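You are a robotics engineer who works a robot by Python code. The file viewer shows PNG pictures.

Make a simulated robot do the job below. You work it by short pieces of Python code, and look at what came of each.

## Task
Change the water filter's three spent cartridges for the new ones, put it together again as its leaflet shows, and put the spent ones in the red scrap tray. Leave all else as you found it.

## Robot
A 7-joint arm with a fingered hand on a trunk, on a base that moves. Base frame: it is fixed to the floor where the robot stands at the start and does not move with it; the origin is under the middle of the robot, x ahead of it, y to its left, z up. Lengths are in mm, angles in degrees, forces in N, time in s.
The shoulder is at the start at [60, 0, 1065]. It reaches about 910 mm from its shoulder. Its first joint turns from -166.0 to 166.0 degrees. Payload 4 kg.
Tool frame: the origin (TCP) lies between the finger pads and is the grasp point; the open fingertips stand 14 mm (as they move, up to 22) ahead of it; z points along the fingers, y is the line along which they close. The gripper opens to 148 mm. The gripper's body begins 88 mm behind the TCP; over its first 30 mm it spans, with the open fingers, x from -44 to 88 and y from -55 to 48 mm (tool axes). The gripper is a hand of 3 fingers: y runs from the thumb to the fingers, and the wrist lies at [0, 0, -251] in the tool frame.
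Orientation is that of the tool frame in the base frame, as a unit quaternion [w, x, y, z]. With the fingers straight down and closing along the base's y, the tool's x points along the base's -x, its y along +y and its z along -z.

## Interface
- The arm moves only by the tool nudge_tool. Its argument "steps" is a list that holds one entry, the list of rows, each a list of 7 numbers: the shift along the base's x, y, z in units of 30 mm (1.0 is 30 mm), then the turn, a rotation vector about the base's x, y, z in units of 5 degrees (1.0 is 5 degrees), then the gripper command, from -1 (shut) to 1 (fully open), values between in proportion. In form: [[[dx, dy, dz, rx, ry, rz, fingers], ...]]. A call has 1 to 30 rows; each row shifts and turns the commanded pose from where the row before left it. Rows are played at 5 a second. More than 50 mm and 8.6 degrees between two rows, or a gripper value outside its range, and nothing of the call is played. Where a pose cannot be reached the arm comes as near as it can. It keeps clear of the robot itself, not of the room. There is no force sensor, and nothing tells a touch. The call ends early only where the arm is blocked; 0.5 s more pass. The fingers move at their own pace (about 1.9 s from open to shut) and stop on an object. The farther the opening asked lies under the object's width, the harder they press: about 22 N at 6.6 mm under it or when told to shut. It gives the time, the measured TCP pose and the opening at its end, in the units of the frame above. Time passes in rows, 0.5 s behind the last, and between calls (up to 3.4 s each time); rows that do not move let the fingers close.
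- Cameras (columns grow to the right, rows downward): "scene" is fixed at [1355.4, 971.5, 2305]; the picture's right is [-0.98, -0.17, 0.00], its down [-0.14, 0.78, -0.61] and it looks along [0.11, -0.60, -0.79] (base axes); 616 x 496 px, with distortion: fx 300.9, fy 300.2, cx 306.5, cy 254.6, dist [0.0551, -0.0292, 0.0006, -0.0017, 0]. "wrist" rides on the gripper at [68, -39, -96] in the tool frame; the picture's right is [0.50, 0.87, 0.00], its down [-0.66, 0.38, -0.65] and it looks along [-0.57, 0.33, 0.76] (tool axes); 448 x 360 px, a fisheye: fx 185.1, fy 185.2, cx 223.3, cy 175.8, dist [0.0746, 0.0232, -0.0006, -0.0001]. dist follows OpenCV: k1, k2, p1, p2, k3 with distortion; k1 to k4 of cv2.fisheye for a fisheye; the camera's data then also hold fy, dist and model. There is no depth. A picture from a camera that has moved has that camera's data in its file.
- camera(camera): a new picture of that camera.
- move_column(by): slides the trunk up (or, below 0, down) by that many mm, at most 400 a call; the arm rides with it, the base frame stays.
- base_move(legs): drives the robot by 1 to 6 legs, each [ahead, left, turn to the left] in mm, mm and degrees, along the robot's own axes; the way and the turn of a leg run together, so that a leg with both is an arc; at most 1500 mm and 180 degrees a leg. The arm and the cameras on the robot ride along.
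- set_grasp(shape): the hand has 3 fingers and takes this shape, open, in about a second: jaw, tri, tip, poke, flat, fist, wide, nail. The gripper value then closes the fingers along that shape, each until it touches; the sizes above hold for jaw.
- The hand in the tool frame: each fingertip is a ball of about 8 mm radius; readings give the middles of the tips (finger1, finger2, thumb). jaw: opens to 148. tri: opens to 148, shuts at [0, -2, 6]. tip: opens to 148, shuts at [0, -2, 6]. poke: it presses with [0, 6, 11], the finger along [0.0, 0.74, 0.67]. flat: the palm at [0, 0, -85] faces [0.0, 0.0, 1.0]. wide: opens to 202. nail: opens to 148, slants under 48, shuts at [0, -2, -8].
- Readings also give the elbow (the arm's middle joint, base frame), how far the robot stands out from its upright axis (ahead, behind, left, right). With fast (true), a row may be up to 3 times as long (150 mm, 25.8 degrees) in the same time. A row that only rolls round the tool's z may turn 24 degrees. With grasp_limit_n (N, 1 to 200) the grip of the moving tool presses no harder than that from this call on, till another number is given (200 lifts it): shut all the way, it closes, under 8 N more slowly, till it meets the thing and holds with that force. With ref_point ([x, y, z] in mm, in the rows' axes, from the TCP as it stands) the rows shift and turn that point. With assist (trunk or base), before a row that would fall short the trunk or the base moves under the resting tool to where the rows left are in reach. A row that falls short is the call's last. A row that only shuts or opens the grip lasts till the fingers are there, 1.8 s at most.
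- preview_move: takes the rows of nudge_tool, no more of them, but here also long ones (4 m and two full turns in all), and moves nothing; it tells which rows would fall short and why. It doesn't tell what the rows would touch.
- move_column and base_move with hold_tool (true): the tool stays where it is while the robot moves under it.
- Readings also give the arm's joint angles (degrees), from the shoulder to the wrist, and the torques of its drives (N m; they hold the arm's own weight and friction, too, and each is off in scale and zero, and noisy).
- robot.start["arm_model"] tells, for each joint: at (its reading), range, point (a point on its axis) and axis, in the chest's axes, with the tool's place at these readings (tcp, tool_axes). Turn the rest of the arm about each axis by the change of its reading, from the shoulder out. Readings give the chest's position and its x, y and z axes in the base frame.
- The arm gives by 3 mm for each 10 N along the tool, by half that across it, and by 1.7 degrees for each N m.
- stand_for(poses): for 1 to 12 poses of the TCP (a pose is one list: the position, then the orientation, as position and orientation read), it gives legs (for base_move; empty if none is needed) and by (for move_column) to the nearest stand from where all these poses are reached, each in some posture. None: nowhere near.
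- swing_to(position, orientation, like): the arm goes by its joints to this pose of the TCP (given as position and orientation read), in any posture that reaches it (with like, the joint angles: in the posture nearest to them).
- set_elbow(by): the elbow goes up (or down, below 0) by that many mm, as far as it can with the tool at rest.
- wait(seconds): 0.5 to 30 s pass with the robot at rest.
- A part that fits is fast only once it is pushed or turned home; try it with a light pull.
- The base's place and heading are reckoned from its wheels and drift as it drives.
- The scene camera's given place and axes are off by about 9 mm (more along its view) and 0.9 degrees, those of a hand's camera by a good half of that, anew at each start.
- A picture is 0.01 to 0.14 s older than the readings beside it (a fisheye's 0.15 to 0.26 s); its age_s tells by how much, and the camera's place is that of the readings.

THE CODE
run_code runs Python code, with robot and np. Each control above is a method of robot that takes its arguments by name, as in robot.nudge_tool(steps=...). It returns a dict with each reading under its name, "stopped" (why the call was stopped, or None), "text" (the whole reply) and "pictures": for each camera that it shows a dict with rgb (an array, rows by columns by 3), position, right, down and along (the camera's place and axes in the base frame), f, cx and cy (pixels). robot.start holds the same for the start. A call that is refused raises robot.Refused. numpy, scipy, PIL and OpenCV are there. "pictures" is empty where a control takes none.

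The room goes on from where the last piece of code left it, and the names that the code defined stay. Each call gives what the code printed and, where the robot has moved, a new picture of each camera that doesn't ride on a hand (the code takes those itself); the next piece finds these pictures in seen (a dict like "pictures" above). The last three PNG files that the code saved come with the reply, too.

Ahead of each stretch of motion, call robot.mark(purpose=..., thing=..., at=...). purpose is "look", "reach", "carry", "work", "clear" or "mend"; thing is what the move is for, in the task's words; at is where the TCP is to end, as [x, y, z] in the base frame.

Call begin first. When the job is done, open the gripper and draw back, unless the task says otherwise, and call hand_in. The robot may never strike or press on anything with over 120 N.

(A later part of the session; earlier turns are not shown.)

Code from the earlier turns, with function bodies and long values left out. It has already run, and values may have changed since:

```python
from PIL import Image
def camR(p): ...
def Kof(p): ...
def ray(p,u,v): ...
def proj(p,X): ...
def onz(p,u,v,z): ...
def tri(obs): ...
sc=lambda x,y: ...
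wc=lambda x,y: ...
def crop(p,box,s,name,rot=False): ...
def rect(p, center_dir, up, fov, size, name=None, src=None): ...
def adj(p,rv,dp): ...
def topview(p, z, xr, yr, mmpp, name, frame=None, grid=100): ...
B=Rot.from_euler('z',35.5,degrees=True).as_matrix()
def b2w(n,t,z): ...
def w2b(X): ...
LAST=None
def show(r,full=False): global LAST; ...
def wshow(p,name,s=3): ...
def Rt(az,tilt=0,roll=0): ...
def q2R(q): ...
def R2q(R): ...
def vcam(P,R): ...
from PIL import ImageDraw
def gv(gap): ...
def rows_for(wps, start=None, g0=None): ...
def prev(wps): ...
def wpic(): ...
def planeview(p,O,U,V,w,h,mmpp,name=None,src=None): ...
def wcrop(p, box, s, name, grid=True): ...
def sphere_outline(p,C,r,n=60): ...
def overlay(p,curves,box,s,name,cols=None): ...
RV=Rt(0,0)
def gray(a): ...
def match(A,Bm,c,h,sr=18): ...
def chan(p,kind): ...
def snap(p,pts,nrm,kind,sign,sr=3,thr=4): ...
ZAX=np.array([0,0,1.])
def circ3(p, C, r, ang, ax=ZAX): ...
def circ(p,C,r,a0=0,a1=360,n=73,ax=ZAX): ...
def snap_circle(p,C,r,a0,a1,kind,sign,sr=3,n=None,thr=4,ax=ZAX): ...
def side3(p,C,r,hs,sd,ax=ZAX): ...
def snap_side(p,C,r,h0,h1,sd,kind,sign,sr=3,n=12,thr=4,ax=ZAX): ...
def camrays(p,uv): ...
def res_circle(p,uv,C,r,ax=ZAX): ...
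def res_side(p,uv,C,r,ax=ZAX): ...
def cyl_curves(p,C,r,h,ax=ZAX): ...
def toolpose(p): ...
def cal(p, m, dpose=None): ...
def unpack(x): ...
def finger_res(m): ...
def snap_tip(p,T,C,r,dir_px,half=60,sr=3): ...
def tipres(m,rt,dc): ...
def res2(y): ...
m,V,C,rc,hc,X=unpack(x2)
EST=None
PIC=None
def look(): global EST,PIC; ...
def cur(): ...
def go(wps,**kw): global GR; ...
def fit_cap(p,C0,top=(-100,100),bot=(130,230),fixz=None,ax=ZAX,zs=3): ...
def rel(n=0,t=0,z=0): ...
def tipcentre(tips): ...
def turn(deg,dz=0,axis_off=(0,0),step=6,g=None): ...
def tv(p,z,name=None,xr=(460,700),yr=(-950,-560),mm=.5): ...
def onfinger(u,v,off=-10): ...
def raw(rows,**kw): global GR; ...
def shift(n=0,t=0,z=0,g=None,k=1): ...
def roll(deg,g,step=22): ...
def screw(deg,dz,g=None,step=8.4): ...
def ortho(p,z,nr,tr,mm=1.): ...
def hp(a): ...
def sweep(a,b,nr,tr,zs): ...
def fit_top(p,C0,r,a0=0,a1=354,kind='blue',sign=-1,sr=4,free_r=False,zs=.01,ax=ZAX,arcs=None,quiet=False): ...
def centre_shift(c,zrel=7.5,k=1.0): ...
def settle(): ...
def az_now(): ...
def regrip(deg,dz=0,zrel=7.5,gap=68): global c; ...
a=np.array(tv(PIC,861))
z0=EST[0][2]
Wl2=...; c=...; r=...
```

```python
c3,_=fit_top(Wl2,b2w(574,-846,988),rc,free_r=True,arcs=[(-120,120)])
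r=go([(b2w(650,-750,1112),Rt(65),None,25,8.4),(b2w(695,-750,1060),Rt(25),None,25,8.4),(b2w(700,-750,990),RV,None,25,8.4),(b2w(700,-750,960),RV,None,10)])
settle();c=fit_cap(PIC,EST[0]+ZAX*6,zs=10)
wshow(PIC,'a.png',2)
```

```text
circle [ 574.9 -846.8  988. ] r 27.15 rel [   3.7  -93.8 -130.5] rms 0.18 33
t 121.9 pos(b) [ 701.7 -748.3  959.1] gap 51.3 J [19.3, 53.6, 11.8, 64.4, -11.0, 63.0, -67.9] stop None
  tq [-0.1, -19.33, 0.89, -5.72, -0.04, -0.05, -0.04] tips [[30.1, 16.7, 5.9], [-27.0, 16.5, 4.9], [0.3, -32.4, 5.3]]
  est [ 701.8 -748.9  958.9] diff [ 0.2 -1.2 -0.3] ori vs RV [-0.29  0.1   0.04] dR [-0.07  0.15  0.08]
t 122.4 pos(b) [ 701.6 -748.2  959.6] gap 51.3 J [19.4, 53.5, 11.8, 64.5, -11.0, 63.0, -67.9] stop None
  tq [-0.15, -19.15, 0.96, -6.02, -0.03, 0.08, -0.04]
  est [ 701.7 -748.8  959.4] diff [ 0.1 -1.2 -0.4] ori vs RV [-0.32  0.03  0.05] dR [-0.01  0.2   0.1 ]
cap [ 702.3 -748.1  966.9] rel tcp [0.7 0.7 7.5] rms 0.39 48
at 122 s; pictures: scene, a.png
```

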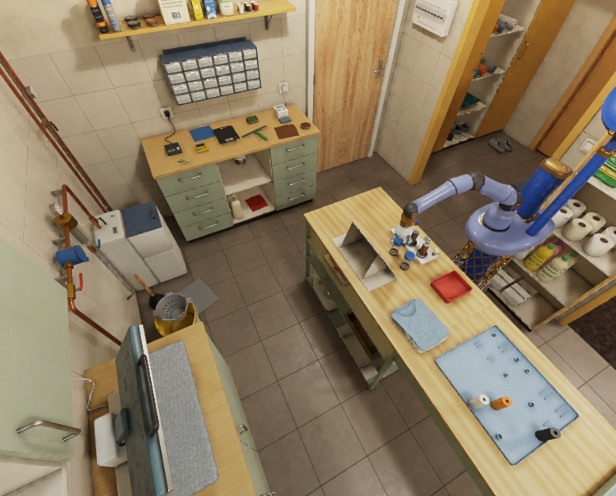

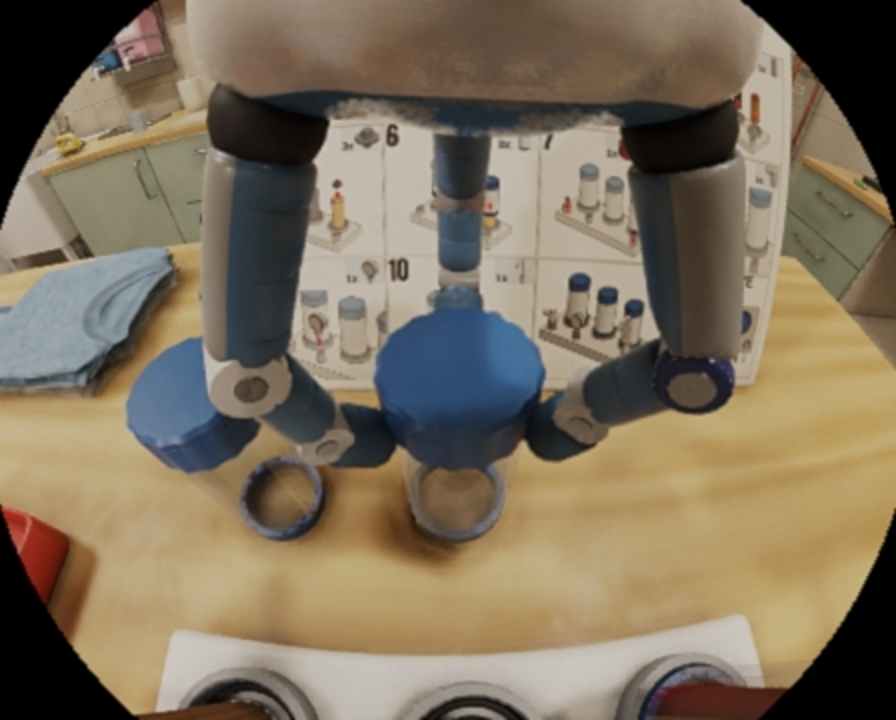

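```python
r=raw(shift(0,0,955-c[2]-.7,None,4));settle();c=fit_cap(PIC,EST[0]+ZAX*7.5,zs=10);SET2=c.copy()
if LAST['joint torques'][3]>-5:
    n3,t3,_=w2b(c3)
    robot.mark(purpose='clear',thing='middle housing',at=list(rel(0,0,50)))
    r=raw(shift(0,0,0,gv(66))+shift(0,0,55,gv(66),3))
    robot.mark(purpose='reach',thing='right housing',at=list(b2w(n3,t3,980)))
    r=go([(b2w(675,-770,1035),Rt(-60),None,25,20),(b2w(615,-820,1042),Rt(-160),None,25,20),(b2w(n3,t3,1035),Rt(-260),None,25,20)],fast=True)
    settle();Wc=PIC;c=fit_cap(Wc,c3,zs=1)
    overlay(Wc,cyl_curves(Wc,c,rc,hc),(100,0,400,240),4,'a.png');
```

```text
t 123.7 pos(b) [ 701.7 -749.1  949.5] gap 51.3 J [19.3, 54.3, 11.7, 64.8, -11.1, 61.9, -67.8] stop None
  tq [0.27, -18.56, 1.02, -5.62, -0.07, -0.03, -0.08] tips [[30.1, 16.7, 5.9], [-27.0, 16.5, 4.9], [0.3, -32.4, 5.3]]
  est [ 702.3 -749.2  948.8] diff [ 1.2 -0.2 -1.5] ori vs RV [-0.31  0.03  0.1 ] dR [0.02 0.2  0.19]
t 124.2 pos(b) [ 701.4 -749.5  949.2] gap 51.3 J [19.4, 54.3, 11.7, 64.9, -11.1, 61.8, -67.8] stop None
  tq [-0.31, -19.01, 0.91, -5.84, -0.02, 0.03, -0.03]
  est [ 702.1 -749.7  948.5] diff [ 1.3 -0.3 -1.4] ori vs RV [-0.3   0.02  0.09] dR [0.03 0.19 0.18]
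cap [ 702.6 -749.   956.1] rel tcp [0.6 0.7 7.6] rms 0.4 48
at 124 s; pictures: scene
```

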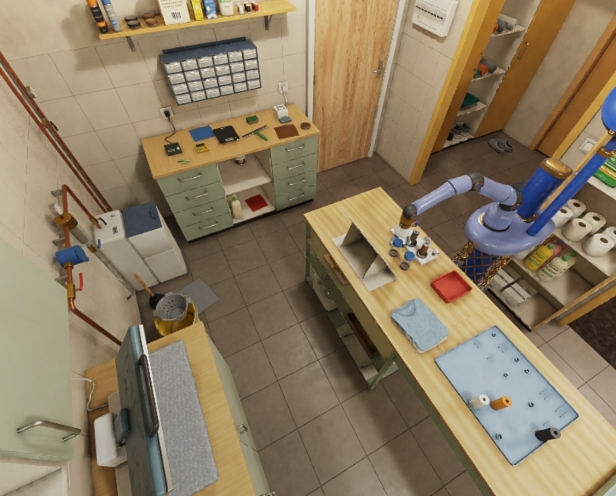

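```python
r=raw(shift(0,0,-2.5,None,1)+shift());c=fit_cap(PIC,EST[0]+ZAX*7.5,zs=10);SET2=c.copy()
if LAST['joint torques'][3]>-5.2:
    n3,t3,_=w2b(c3)
    robot.mark(purpose='clear',thing='middle housing',at=list(rel(0,0,50)))
    r=raw(shift(0,0,0,gv(66))+shift(0,0,55,gv(66),3))
    robot.mark(purpose='reach',thing='right housing',at=list(b2w(n3,t3,980)))
    r=go([(b2w(675,-770,1035),Rt(-60),None,25,20),(b2w(615,-820,1042),Rt(-160),None,25,20),(b2w(n3,t3,1035),Rt(-260),None,25,20)],fast=True)
    settle();Wc=PIC;c=fit_cap(Wc,c3,zs=1)
    overlay(Wc,cyl_curves(Wc,c,rc,hc),(100,0,400,240),4,'a.png');
```

```text
t 124.6 pos(b) [ 702.2 -750.2  947.3] gap 51.5 J [19.4, 54.5, 11.6, 64.8, -11.1, 61.7, -67.9] stop None
  tq [-0.55, -15.51, 1.35, -4.48, 0.25, 0.04, -0.05] tips [[30.0, 17.2, 5.0], [-27.0, 16.5, 4.9], [0.3, -32.4, 5.3]]
  est [ 702.1 -750.6  947.8] diff [-0.1 -0.9  1.1] ori vs RV [-0.39  0.01  0.12] dR [0.04 0.04 0.02]
cap [ 702.7 -750.1  955.7] rel tcp [0.6 0.6 7.9] rms 0.41 49
t 126.6 pos(b) [ 700.  -748.1  998.9] gap 67.1 J [19.5, 50.3, 12.2, 63.3, -10.5, 67.3, -68.2] stop None
  tq [-0.42, -18.23, 1.08, -5.54, 0.04, 0.12, 0.0] tips [[34.0, 21.7, 6.0], [-34.3, 21.3, 5.3], [0.1, -41.2, 6.0]]
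  est [ 699.9 -748.   998.9] diff [-0.3  0.1  0.1] ori vs RV [-0.39  0.    0.06] dR [ 0.04  0.01 -0.12]
t 129.9 pos(b) [ 576.1 -847.6 1035.5] gap 67.1 J [-1.9, 40.5, -44.9, 86.8, 30.2, 65.5, 150.7] stop None
  tq [-0.64, -14.9, -3.84, -4.88, -0.06, 0.01, -0.07] tips [[34.0, 21.7, 6.0], [-35.0, 20.1, 4.7], [0.1, -41.2, 6.0]]
  est [ 576.3 -847.6 1035.2] diff [ 0.5  0.  -0.7] ori vs RV [ 2.400e-01 -4.000e-02  9.986e+01] dR [-0.1   0.14 -0.01]
t 130.4 pos(b) [ 575.8 -847.3 1035.4] gap 67.1 J [-1.9, 40.5, -44.9, 86.8, 30.2, 65.5, 150.7] stop None
  tq [-0.06, -14.33, -3.58, -5.12, -0.03, -0.03, -0.07]
  est [ 576.1 -847.3 1035.1] diff [ 0.6 -0.1 -0.6] ori vs RV [2.400e-01 5.000e-02 9.986e+01] dR [ 0.05  0.09 -0.01]
cap [ 574.5 -846.9  988.6] rel tcp [ -1.6   0.5 -46.5] rms 0.41 50
at 130 s; pictures: scene, a.png
```

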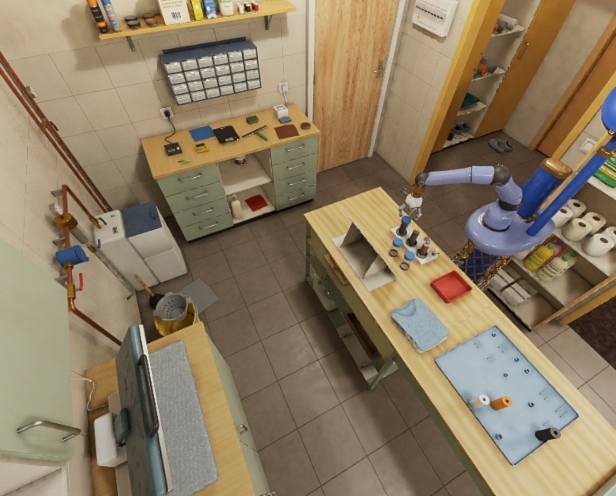

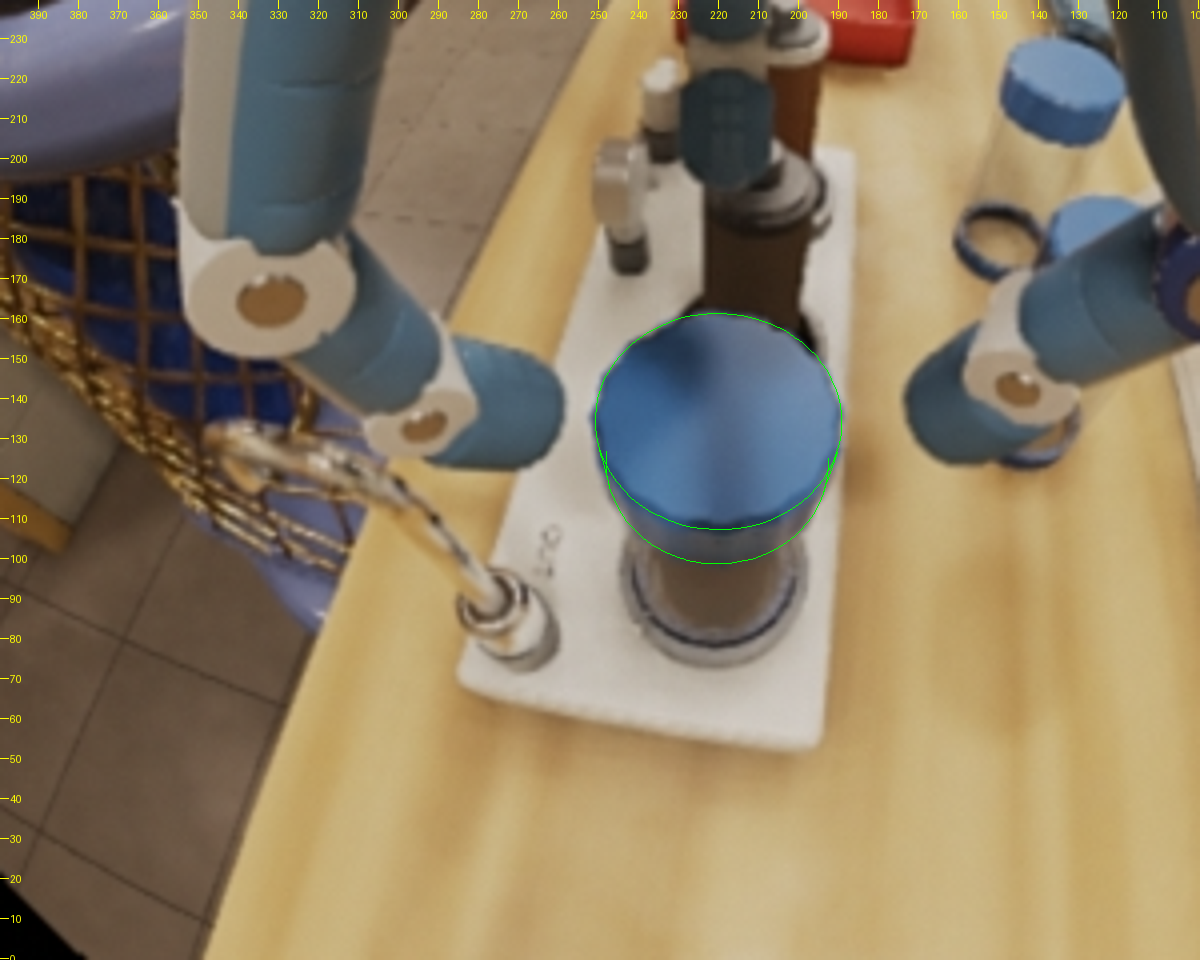

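```python
Pb=onz(Wc,268.8,81.5,862);print(w2b(Pb),np.linalg.norm((Pb-c)[:2]))
def onvert(p,u,v,P):
    o_,d=ray(p,u,v);s=((P-o_)[:2]@d[:2])/(d[:2]@d[:2]);X=o_+s*d;return round(X[2],1),round(np.linalg.norm((X-P)[:2]),1)
for uv in[(276.8,89),(290,109),(300,117.5)]: print(onvert(Wc,*uv,Pb))
tb=w2b(Pb)[1]
def ont(p,u,v,t):
    o_,d=ray(p,u,v);o_,d=w2b(o_),w2b(d);return (o_+d*(t-o_[1])/d[1]).round(1)
for uv in[(290,109),(300,117.5),(315,124),(330,128),(344,130)]: print(ont(Wc,*uv,tb))
overlay(Wc,[proj(Wc,[Pb+ZAX*h for h in range(0,130,10)])]+[circ(Wc,Pb+ZAX*h,4) for h in(60,90,110)]+[circ(Wc,c-ZAX*h,62) for h in(0,)],(240,60,370,150),9,'a.png');
```

```text
[ 511.65925909 -878.50169174  862.        ] 70.35517677092365
(np.float64(904.9), np.float64(1.1))
(np.float64(966.5), np.float64(2.1))
(np.float64(989.5), np.float64(0.0))
[ 515.5 -878.5  972.5]
[ 511.6 -878.5  989.5]
[ 499.8 -878.5  996.2]
[ 484.1 -878.5  996.1]
[ 464.6 -878.5  990.8]
at 130 s; pictures: a.png
```

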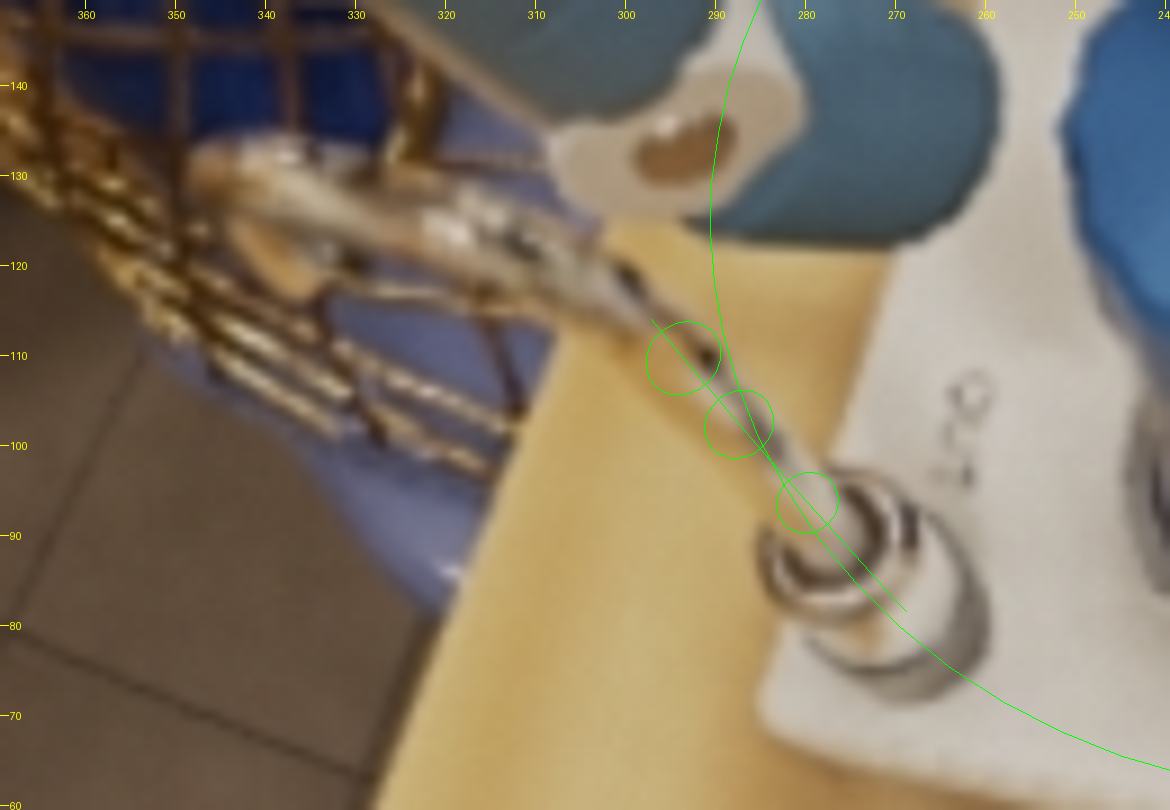

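```python
dn,dt,dz=centre_shift(c)
r=raw(shift(dn,dt,-18,None,1)+shift(0,0,dz+18,None,4));settle()
c=fit_cap(PIC,c,zs=3)
dn,dt,dz=centre_shift(c,k=.7)
r=raw(shift(dn,dt,dz*.7,-1)+shift(0,0,0,-1,4));settle()
c=fit_cap(PIC,c,zs=3);a=np.array(tv(PIC,861))
robot.mark(purpose='work',thing='right housing',at=list(EST[0]))
r=raw(shift(0,0,-3.5)+screw(20,0,step=5)+screw(25,3.5,step=8.4)+screw(320,1.7,step=16),fast=True);settle()
c=fit_cap(PIC,c,zs=3)
Image.fromarray(np.hstack([a,np.array(tv(PIC,861))])).save('b.png')
```

```text
t 131.8 pos(b) [ 575.  -846.1  982.5] gap 67.1 J [-0.7, 44.4, -42.3, 90.1, 33.3, 59.0, 148.4] stop None
  tq [-0.19, -14.6, -3.72, -5.05, 0.02, -0.13, -0.02] tips [[34.0, 21.7, 6.0], [-35.0, 20.1, 4.7], [0.1, -41.2, 6.0]]
  est [ 575.6 -846.7  982.7] diff [ 1.2 -1.3  0.4] ori vs RV [ 2.30e-01 -4.00e-02  9.99e+01] dR [-0.12  0.13  0.08]
t 132.3 pos(b) [ 575.1 -846.1  982.6] gap 67.1 J [-0.7, 44.3, -42.3, 90.1, 33.3, 59.0, 148.4] stop None
  tq [-0.18, -15.08, -3.8, -4.76, -0.02, -0.01, -0.04]
  est [ 575.7 -846.7  982.8] diff [ 1.3 -1.2  0.4] ori vs RV [2.100e-01 5.000e-02 9.991e+01] dR [0.01 0.06 0.08]
cap [ 574.4 -847.3  988.6] rel tcp [-1.3 -0.6  5.8] rms 0.54 49
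t 133.7 pos(b) [ 574.9 -847.5  981.6] gap 52.3 J [-0.5, 44.5, -42.2, 90.1, 33.4, 58.8, 148.2] stop None
  tq [-0.87, -15.31, -3.52, -5.52, 0.17, 0.22, 0.0] tips [[29.4, 16.4, 4.1], [-28.3, 16.0, 4.9], [0.3, -32.1, 4.8]]
  est [ 575.5 -848.6  981.3] diff [ 1.1 -2.1 -0.5] ori vs RV [1.700e-01 6.000e-02 9.989e+01] dR [-0.04  0.02  0.04]
t 134.2 pos(b) [ 574.9 -847.5  981.6] gap 52.2 J [-0.5, 44.5, -42.2, 90.1, 33.4, 58.8, 148.2] stop None
  tq [-0.93, -15.65, -3.52, -5.35, 0.23, 0.17, -0.05]
  est [ 575.5 -848.5  981.3] diff [ 1.2 -2.1 -0.5] ori vs RV [1.700e-01 7.000e-02 9.988e+01] dR [-0.05  0.02  0.03]
cap [ 574.6 -847.7  988.7] rel tcp [-0.9  0.9  7.4] rms 0.57 48
t 140.1 pos(b) [ 575.2 -846.   982.8] gap 51.6 J [56.0, 44.6, 42.6, 89.9, -33.4, 59.3, -169.2] stop None
  tq [2.08, -15.58, 2.1, -4.91, -0.79, 0.24, -0.11] tips [[29.9, 16.8, 4.7], [-26.9, 16.0, 4.1], [0.3, -32.1, 4.8]]
  est [ 575.  -846.2  982.7] diff [-0.3 -0.5 -0.3] ori vs RV [ 5.3000e-01 -2.0000e-02  1.0469e+02] dR [-0.12 -0.04 -0.02]
t 140.6 pos(b) [ 575.2 -846.   982.8] gap 51.6 J [56.1, 44.6, 42.6, 90.0, -33.3, 59.2, -169.2] stop None
  tq [2.04, -15.24, 1.65, -5.28, -0.87, 0.25, -0.06]
  est [ 575.  -846.2  982.7] diff [-0.3 -0.4 -0.2] ori vs RV [ 5.2000e-01 -5.0000e-02  1.0467e+02] dR [-0.09 -0.07 -0.08]
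cap [ 574.1 -846.8  990.6] rel tcp [-0.9 -0.7  8. ] rms 0.46 48
at 141 s; pictures: scene, b.png
```

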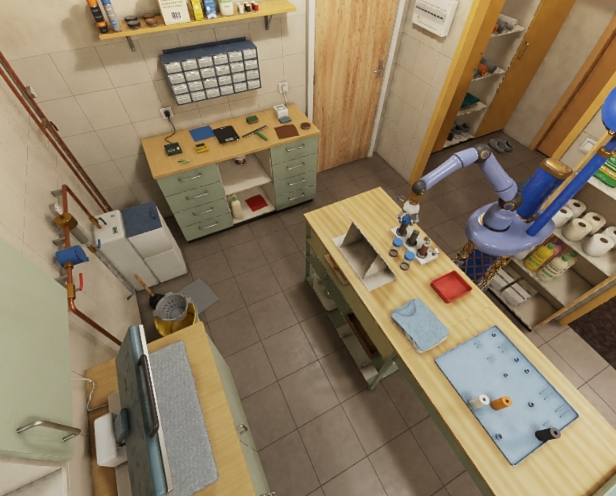

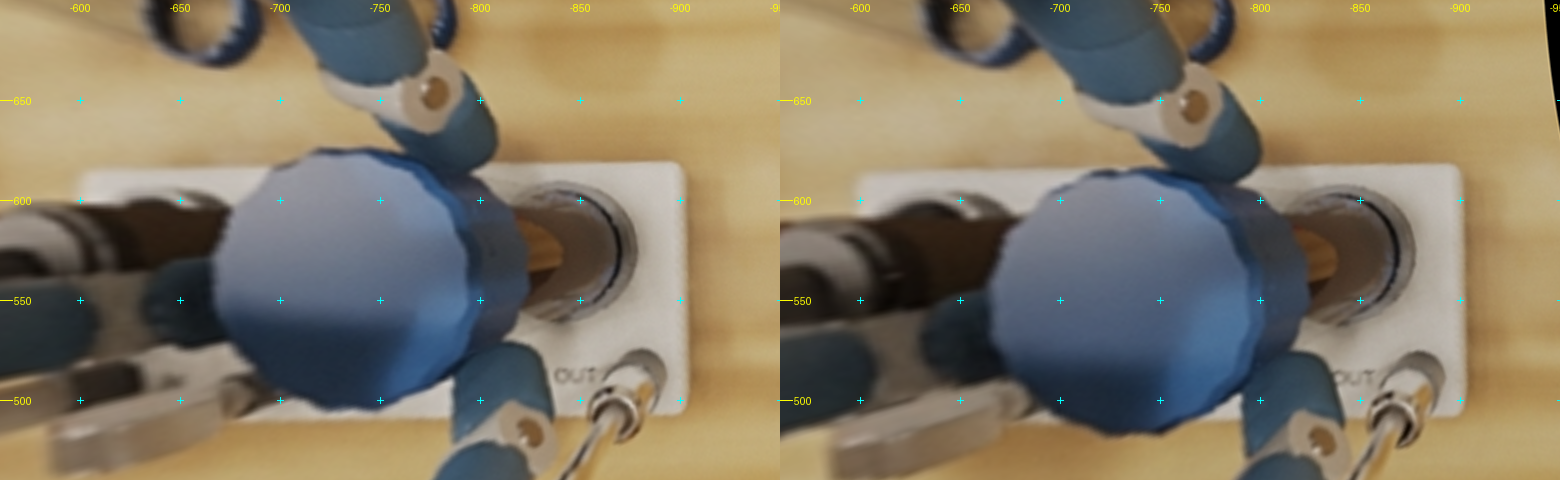

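```python
def regrip(deg,dz=0,zrel=7.5,gap=66):
    global c
    raw(shift(0,0,0,gv(gap))+screw(deg,dz,gv(gap),22),fast=True);settle()
    c=fit_cap(PIC,EST[0]+ZAX*zrel,zs=5);dn,dt,dz=centre_shift(c,zrel,.7)
    raw(shift(dn,dt,dz*.7,-1)+shift(0,0,0,-1,4))
regrip(-367,0)
r=raw(screw(367,2.0,step=16),fast=True)
regrip(-367,0,zrel=8)
z0=EST[0][2]
r=raw(screw(277,2.2,step=16)+screw(90,4,step=12),fast=True);settle();c=fit_cap(PIC,c,zs=5);print('rise',EST[0][2]-z0)
```

```text
t 145.5 pos(b) [ 575.5 -848.1  982.3] gap 66.9 J [0.2, 44.1, -41.3, 90.1, 32.9, 58.7, 150.6] stop None
  tq [-0.46, -14.51, -3.81, -4.67, -0.04, -0.01, -0.03] tips [[35.0, 20.3, 5.4], [-35.3, 20.7, 6.2], [0.0, -40.8, 5.7]]
  est [ 575.2 -848.   982.8] diff [-0.5  0.2  1. ] ori vs RV [ 0.33 -0.25 97.71] dR [ 0.05 -0.04 -0.06]
t 146.0 pos(b) [ 575.4 -848.   982.1] gap 66.9 J [0.2, 44.1, -41.3, 90.1, 32.8, 58.7, 150.4] stop None
  tq [-0.09, -15.02, -3.71, -4.87, -0.04, -0.04, -0.07]
  est [ 575.6 -848.   981.8] diff [ 0.3 -0.1 -0.6] ori vs RV [ 0.42 -0.2  98.05] dR [-0.06 -0.15  0.13]
cap [ 575.6 -846.9  990. ] rel tcp [0.  1.1 8.2] rms 0.45 48
t 147.7 pos(b) [ 574.6 -848.3  982.7] gap 51.2 J [0.0, 44.0, -41.3, 90.3, 32.7, 58.6, 150.4] stop None
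  tq [-0.46, -14.63, -3.58, -4.96, -0.02, 0.35, -0.04] tips [[28.5, 17.3, 5.6], [-26.6, 16.1, 4.9], [0.4, -33.7, 5.9]]
  est [ 574.5 -848.1  982.7] diff [-0.1  0.6  0.1] ori vs RV [ 0.37 -0.1  97.96] dR [-0.03 -0.04 -0.06]
t 152.9 pos(b) [ 573.1 -846.8  984.4] gap 51.8 J [56.1, 44.1, 42.7, 90.4, -33.5, 59.2, -169.2] stop None
  tq [0.37, -16.64, 4.15, -5.87, -0.25, -0.55, -0.07] tips [[29.3, 15.7, 5.1], [-27.1, 15.1, 5.7], [0.1, -33.0, 5.1]]
  est [ 573.2 -846.8  984.6] diff [0.3 0.  0.3] ori vs RV [  0.29   0.29 104.9 ] dR [-0.07 -0.02  0.07]
t 157.8 pos(b) [ 573.4 -846.3  985.5] gap 65.9 J [0.1, 43.5, -41.1, 90.1, 31.9, 58.8, 151.2] stop None
  tq [-0.02, -15.17, -3.5, -4.63, 0.06, -0.08, 0.01] tips [[35.2, 19.5, 5.6], [-35.1, 19.8, 5.9], [-0.7, -41.7, 6.4]]
  est [ 574.4 -847.1  986.1] diff [ 2.  -1.7  1.1] ori vs RV [1.400e-01 6.000e-02 9.791e+01] dR [-0.08 -0.02  0.02]
t 158.3 pos(b) [ 573.4 -845.8  985. ] gap 65.9 J [0.2, 43.5, -41.0, 90.1, 31.9, 58.8, 151.1] stop None
  tq [-0.19, -15.14, -3.71, -4.92, -0.04, -0.03, -0.07]
  est [ 574.4 -846.5  985.2] diff [ 1.9 -1.4  0.4] ori vs RV [ 3.400e-01 -5.000e-02  9.801e+01] dR [-0.14 -0.01  0.04]
cap [ 574.5 -846.3  992.4] rel tcp [0.1 0.2 7.3] rms 0.48 47
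t 160.2 pos(b) [ 574.3 -846.7  983.9] gap 52.9 J [0.2, 43.6, -40.9, 90.2, 31.9, 58.7, 151.0] stop None
  tq [-0.16, -15.57, -4.05, -5.31, -0.02, 0.0, -0.03] tips [[29.5, 16.9, 4.2], [-28.0, 15.9, 5.3], [-0.2, -32.4, 5.6]]
  est [ 574.5 -846.8  983.6] diff [ 0.4 -0.3 -0.5] ori vs RV [3.200e-01 8.000e-02 9.807e+01] dR [-0.06 -0.05  0.16]
t 165.9 pos(b) [ 574.8 -847.7  990.5] gap 51.9 J [56.3, 43.8, 43.1, 89.9, -33.2, 60.1, -169.5] stop None
  tq [-0.07, -14.6, 3.88, -5.44, -0.11, 0.07, -0.05] tips [[29.6, 16.5, 5.1], [-28.0, 15.9, 5.3], [-0.2, -32.4, 5.6]]
  est [ 574.5 -847.6  990.4] diff [-0.4  0.3 -0.3] ori vs RV [  0.29   0.27 105.01] dR [-0.05 -0.03 -0.03]
t 166.4 pos(b) [ 575.1 -847.8  990.2] gap 51.9 J [56.2, 43.9, 43.1, 89.8, -33.2, 60.1, -169.6] stop None
  tq [-0.17, -15.27, 3.68, -5.06, -0.03, -0.03, 0.0]
  est [ 574.9 -847.6  990.1] diff [-0.4  0.4 -0.3] ori vs RV [  0.3    0.24 104.99] dR [ 0.01 -0.06 -0.06]
cap [ 574.6 -848.   998.3] rel tcp [-0.3 -0.4  8.3] rms 0.51 49
rise 6.4152117475351815
at 166 s; pictures: scene
```

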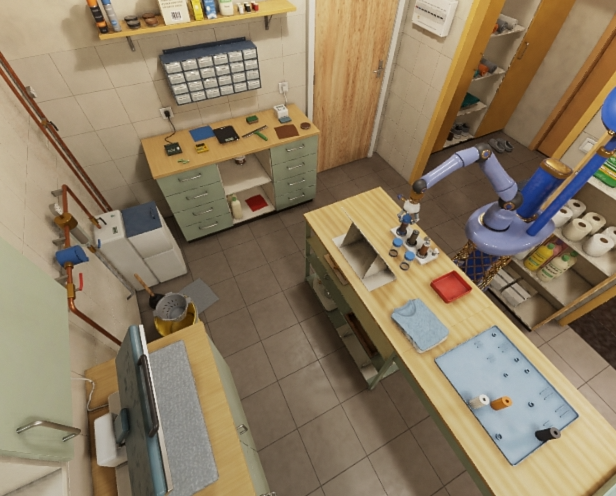

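```python
H3free=EST[0].copy()
robot.mark(purpose='carry',thing='right housing',at=list(b2w(590,-975,947)))
r=raw(shift(0,0,20,None,3)+shift(0,0,108,None,7));settle();Wl3=PIC
c=fit_cap(PIC,EST[0]+ZAX*8,zs=5)
wcrop(PIC,(140,20,300,230),4,'a.png')
wp=[(b2w(585,-915,1112),Rt(70),None,25,8.4),(b2w(590,-968,1065),Rt(35),None,25,8.4),(b2w(590,-975,995),RV,None,25,8.4),(b2w(590,-975,958),RV,None,10)]
prev(wp)
```

```text
t 168.8 pos(b) [ 574.6 -846.4 1117.6] gap 51.9 J [59.7, 37.2, 51.8, 79.3, -29.2, 77.6, -172.9] stop None
  tq [-0.54, -13.89, 3.34, -6.0, -0.02, 0.04, -0.08] tips [[29.6, 16.5, 5.1], [-28.0, 15.9, 5.3], [-0.1, -31.7, 5.2]]
  est [ 575.3 -846.5 1117.4] diff [ 1.4 -0.2 -0.4] ori vs RV [  0.31   0.21 105.  ] dR [ 0.06 -0.08 -0.04]
t 169.3 pos(b) [ 574.6 -846.7 1117.9] gap 51.9 J [59.7, 37.3, 51.8, 79.2, -29.2, 77.7, -172.9] stop None
  tq [-0.2, -13.83, 3.59, -5.65, -0.03, -0.04, -0.01]
  est [ 575.3 -846.8 1117.7] diff [ 1.3 -0.2 -0.4] ori vs RV [  0.33   0.21 105.  ] dR [ 0.07 -0.04 -0.05]
cap [ 575.  -847.  1125.9] rel tcp [-0.3 -0.2  8.2] rms 0.46 50
every row is in reach
fingertips at the last pose, as now bent (base frame): [[1014.0, -438.0, 952.0], [1071.0, -434.0, 953.0], [1049.0, -485.0, 953.0]]
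at 169 s; pictures: scene, a.png
```

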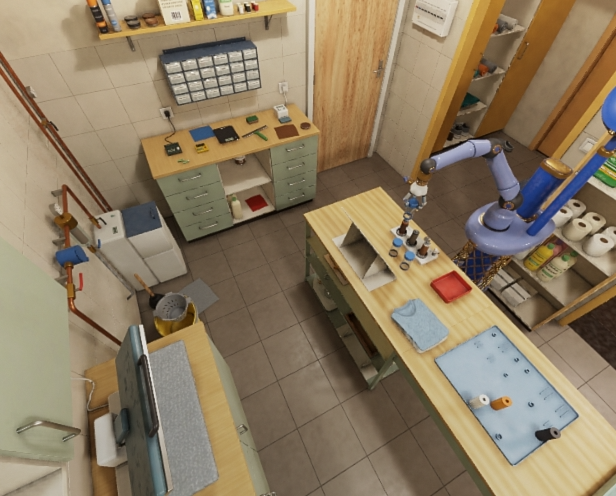

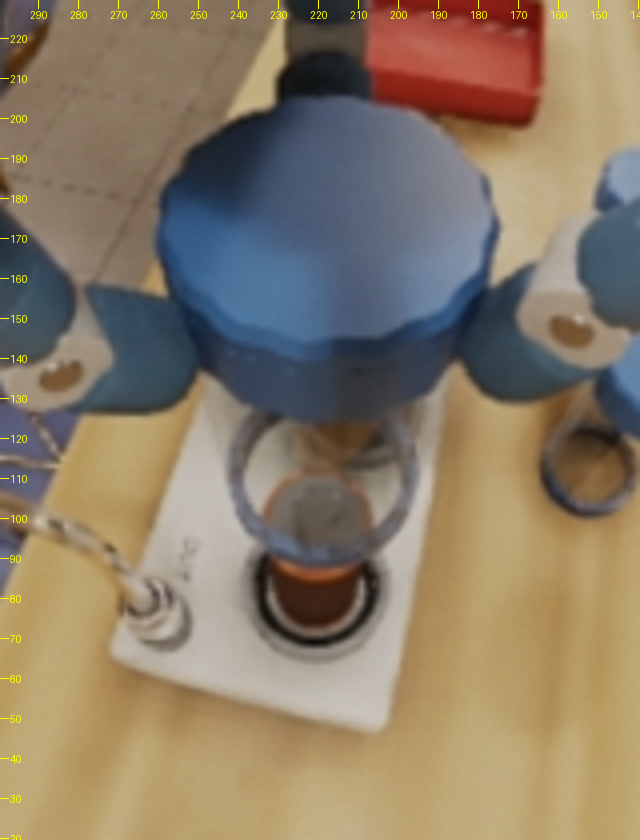

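```python
r=go(wp);settle();c=fit_cap(PIC,EST[0]+ZAX*8,zs=10)
r=raw(shift(0,0,955.5-c[2]-2,None,4)+shift());settle();c=fit_cap(PIC,EST[0]+ZAX*8,zs=10);SET3=c.copy()
Wd=PIC;wshow(PIC,'a.png',3)
```

```text
t 173.4 pos(b) [ 591.  -975.4  958.6] gap 51.9 J [50.2, 55.1, 24.3, 64.8, -22.4, 64.3, -86.1] stop None
  tq [-0.19, -19.12, 2.26, -5.45, -0.07, -0.05, -0.03] tips [[28.9, 17.2, 6.2], [-28.0, 15.9, 5.3], [0.0, -32.6, 5.5]]
  est [ 591.2 -974.8  959. ] diff [0.3 1.3 0.7] ori vs RV [-0.35  0.1  -0.06] dR [-0.    0.03  0.11]
t 173.9 pos(b) [ 590.9 -975.6  957.5] gap 51.9 J [50.5, 55.3, 24.6, 64.6, -22.1, 64.4, -86.5] stop None
  tq [-0.04, -18.63, 2.46, -5.93, 0.03, 0.07, -0.06]
  est [ 591.  -975.9  958.2] diff [ 0.2 -0.5  1.4] ori vs RV [ 0.05 -0.13 -0.02] dR [ 0.02  0.05 -0.04]
cap [ 591.2 -975.1  965.9] rel tcp [0.2 0.7 7.7] rms 0.41 49
t 175.1 pos(b) [ 590.  -974.2  947. ] gap 51.9 J [50.5, 55.9, 24.3, 65.3, -22.3, 62.9, -86.3] stop None
  tq [-0.14, -17.1, 2.07, -4.16, 0.06, 0.2, -0.01] tips [[29.4, 17.6, 5.0], [-28.0, 15.9, 5.3], [0.0, -32.6, 5.5]]
  est [ 590.2 -974.8  947.4] diff [ 0.5 -1.3  0.7] ori vs RV [ 0.01 -0.22 -0.04] dR [0.07 0.07 0.15]
t 175.6 pos(b) [ 589.9 -974.1  946.9] gap 51.9 J [50.5, 55.9, 24.3, 65.4, -22.3, 62.9, -86.3] stop None
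  tq [-0.44, -16.78, 1.95, -4.25, 0.07, 0.26, -0.04]
  est [ 590.1 -974.7  947.3] diff [ 0.4 -1.3  0.8] ori vs RV [ 0.01 -0.21 -0.03] dR [0.08 0.09 0.16]
cap [ 590.4 -974.1  955.3] rel tcp [0.3 0.7 8. ] rms 0.39 49
at 176 s; pictures: scene, a.png
```

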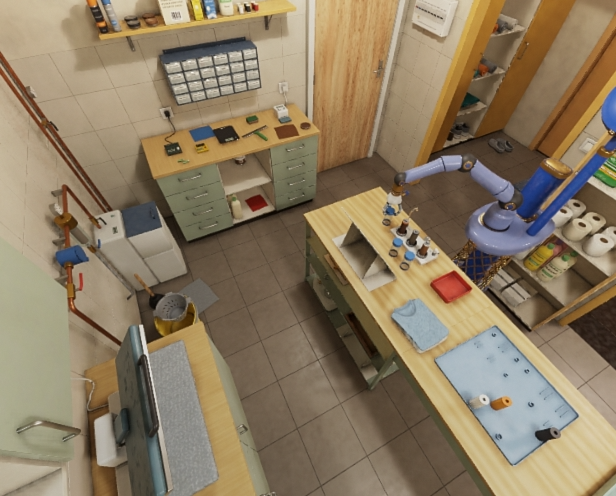

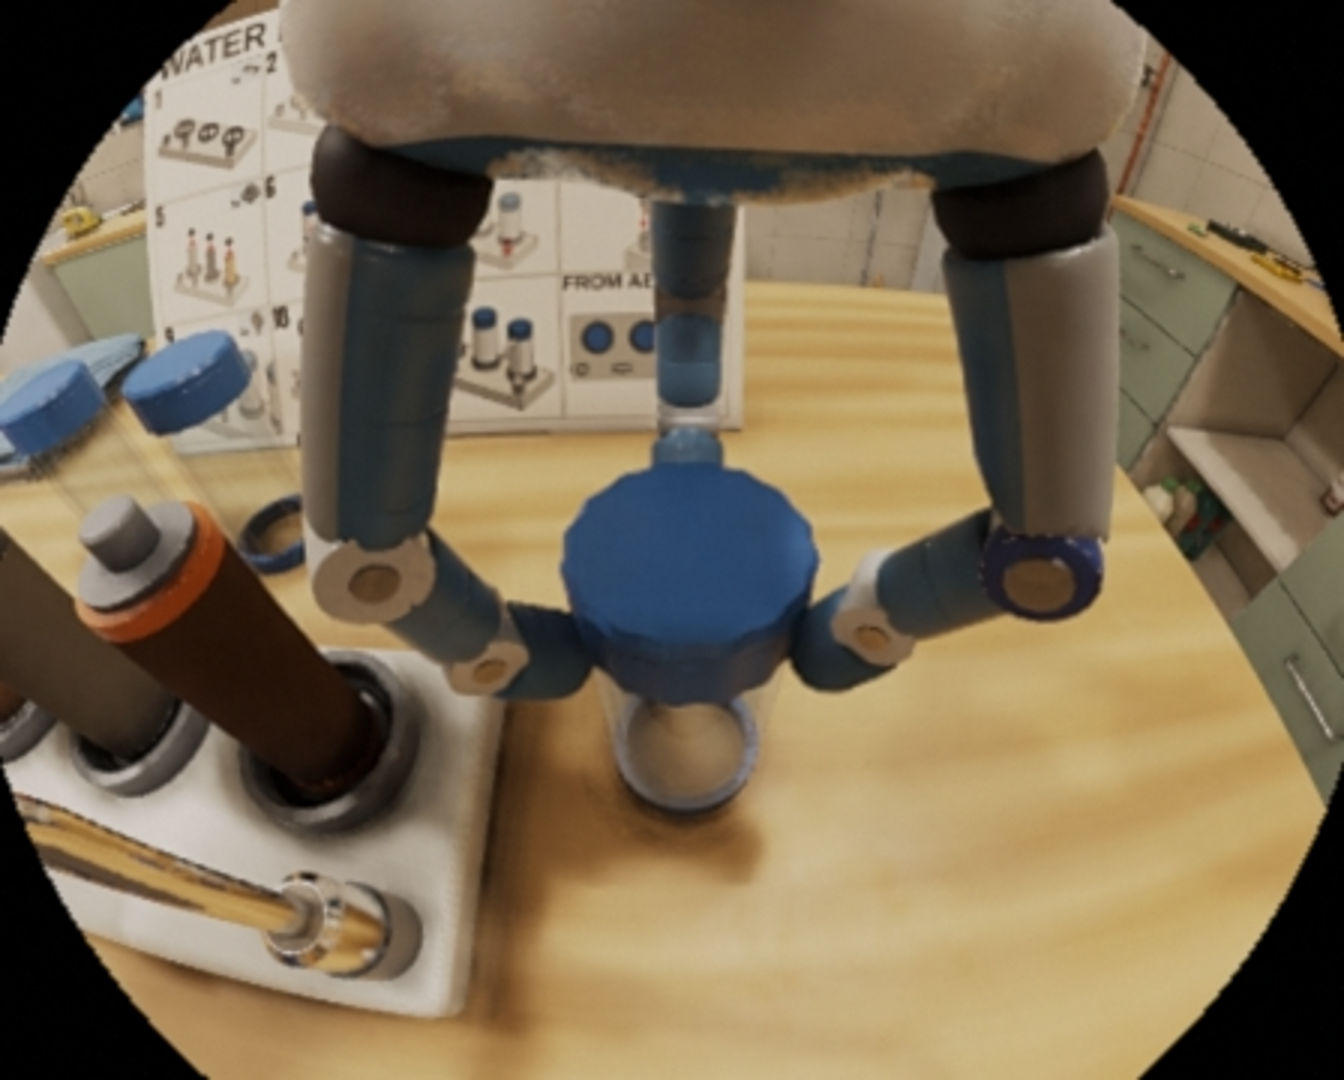

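```python
A3=b2w(574.7,-847.3,0)
def stack(p,A,lst): return sum([cyl_curves(p,np.r_[A[:2],z],r_,h) for z,r_,h in lst],[])
V=rect(Wd,b2w(574.7,-847.3,920)-Wd['position'],[0,0,1],45,(1100,1300))
im=Image.fromarray(V['rgb']);d=ImageDraw.Draw(im)
for z in range(860,990,10):
    u,v=proj(V,np.r_[A3[:2],z])[0];d.line([(u-4,v),(u+4,v)],fill='lime');d.text((u+6,v-5),str(z),fill='lime')
im.save('a.png');Vd=V
```

```text
at 176 s; pictures: a.png
```

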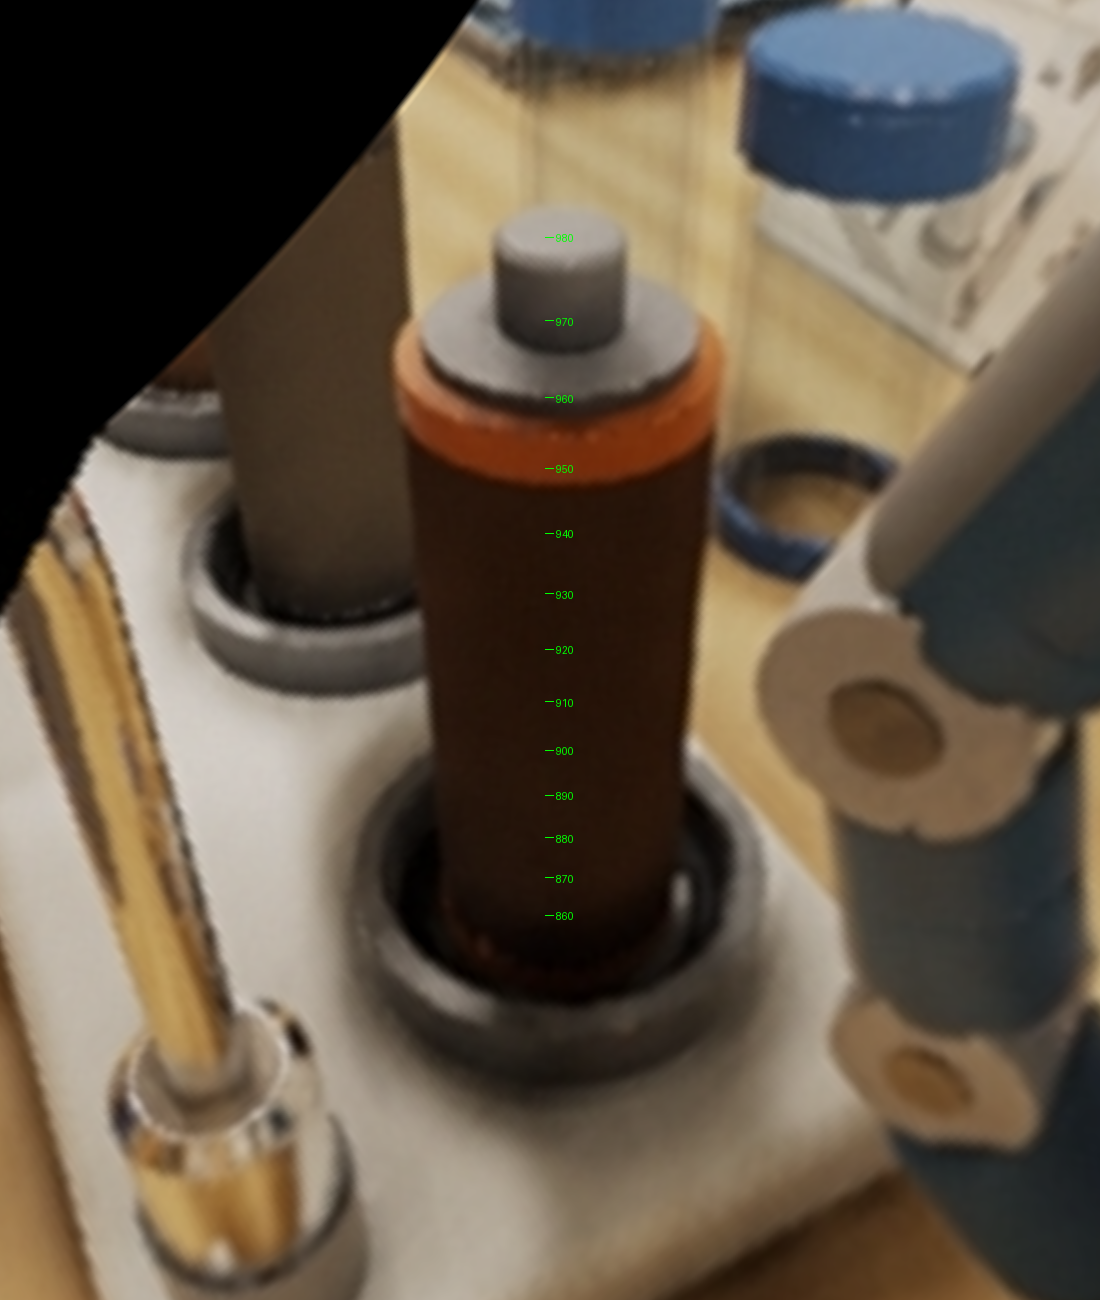

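```python
robot.mark(purpose='clear',thing='right housing',at=list(rel(0,0,50)))
r=raw(shift(0,0,0,gv(68))+shift(0,0,45,gv(68),3))
robot.mark(purpose='reach',thing='right top plug',at=list(b2w(574.7,-846.5,983.5)))
r=go([(b2w(588,-950,1030),None,gv(32),20),(b2w(578,-870,1030),None,None,20),(b2w(574.7,-846.5,1008),RV,None,15)])
settle();We=PIC
PLUG=[(980,7.5,11.5),(968.5,16.2,2.5),(966,19.3,6)]
overlay(We,stack(We,A3,PLUG),(150,70,290,210),8,'a.png');wcrop(We,(150,70,290,210),8,'b.png');
```

```text
t 177.7 pos(b) [ 588.5 -975.1  992.9] gap 67.5 J [50.8, 52.3, 25.0, 64.1, -21.0, 67.6, -87.1] stop None
  tq [-0.05, -17.68, 2.13, -5.72, 0.0, 0.13, -0.06] tips [[36.1, 20.4, 6.4], [-35.9, 20.2, 6.1], [-0.1, -42.3, 5.6]]
  est [ 588.7 -975.3  992.8] diff [ 0.5 -0.4 -0.3] ori vs RV [-0.02 -0.19 -0.05] dR [-0.1  -0.06 -0.1 ]
t 180.2 pos(b) [ 575.8 -848.  1007.2] gap 31.1 J [47.0, 38.0, 28.2, 89.2, -20.0, 57.8, -73.6] stop None
  tq [-0.2, -14.45, 1.98, -5.26, 0.0, 0.0, -0.08] tips [[21.4, 11.3, 5.7], [-20.6, 12.0, 6.3], [-0.1, -24.2, 6.1]]
  est [ 577.1 -847.6 1007.1] diff [ 2.6  0.7 -0.3] ori vs RV [-0.08 -0.13 -0.13] dR [-0.04 -0.07 -0.03]
t 180.7 pos(b) [ 575.8 -848.1 1007.5] gap 31.1 J [47.0, 38.0, 28.2, 89.1, -20.0, 57.9, -73.7] stop None
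  tq [-0.26, -14.73, 2.02, -5.44, -0.02, 0.06, -0.05]
  est [ 577.1 -847.8 1007.3] diff [ 2.7  0.7 -0.3] ori vs RV [-0.   -0.17 -0.05] dR [-0.08 -0.03 -0.11]
at 181 s; pictures: scene, a.png, b.png
```

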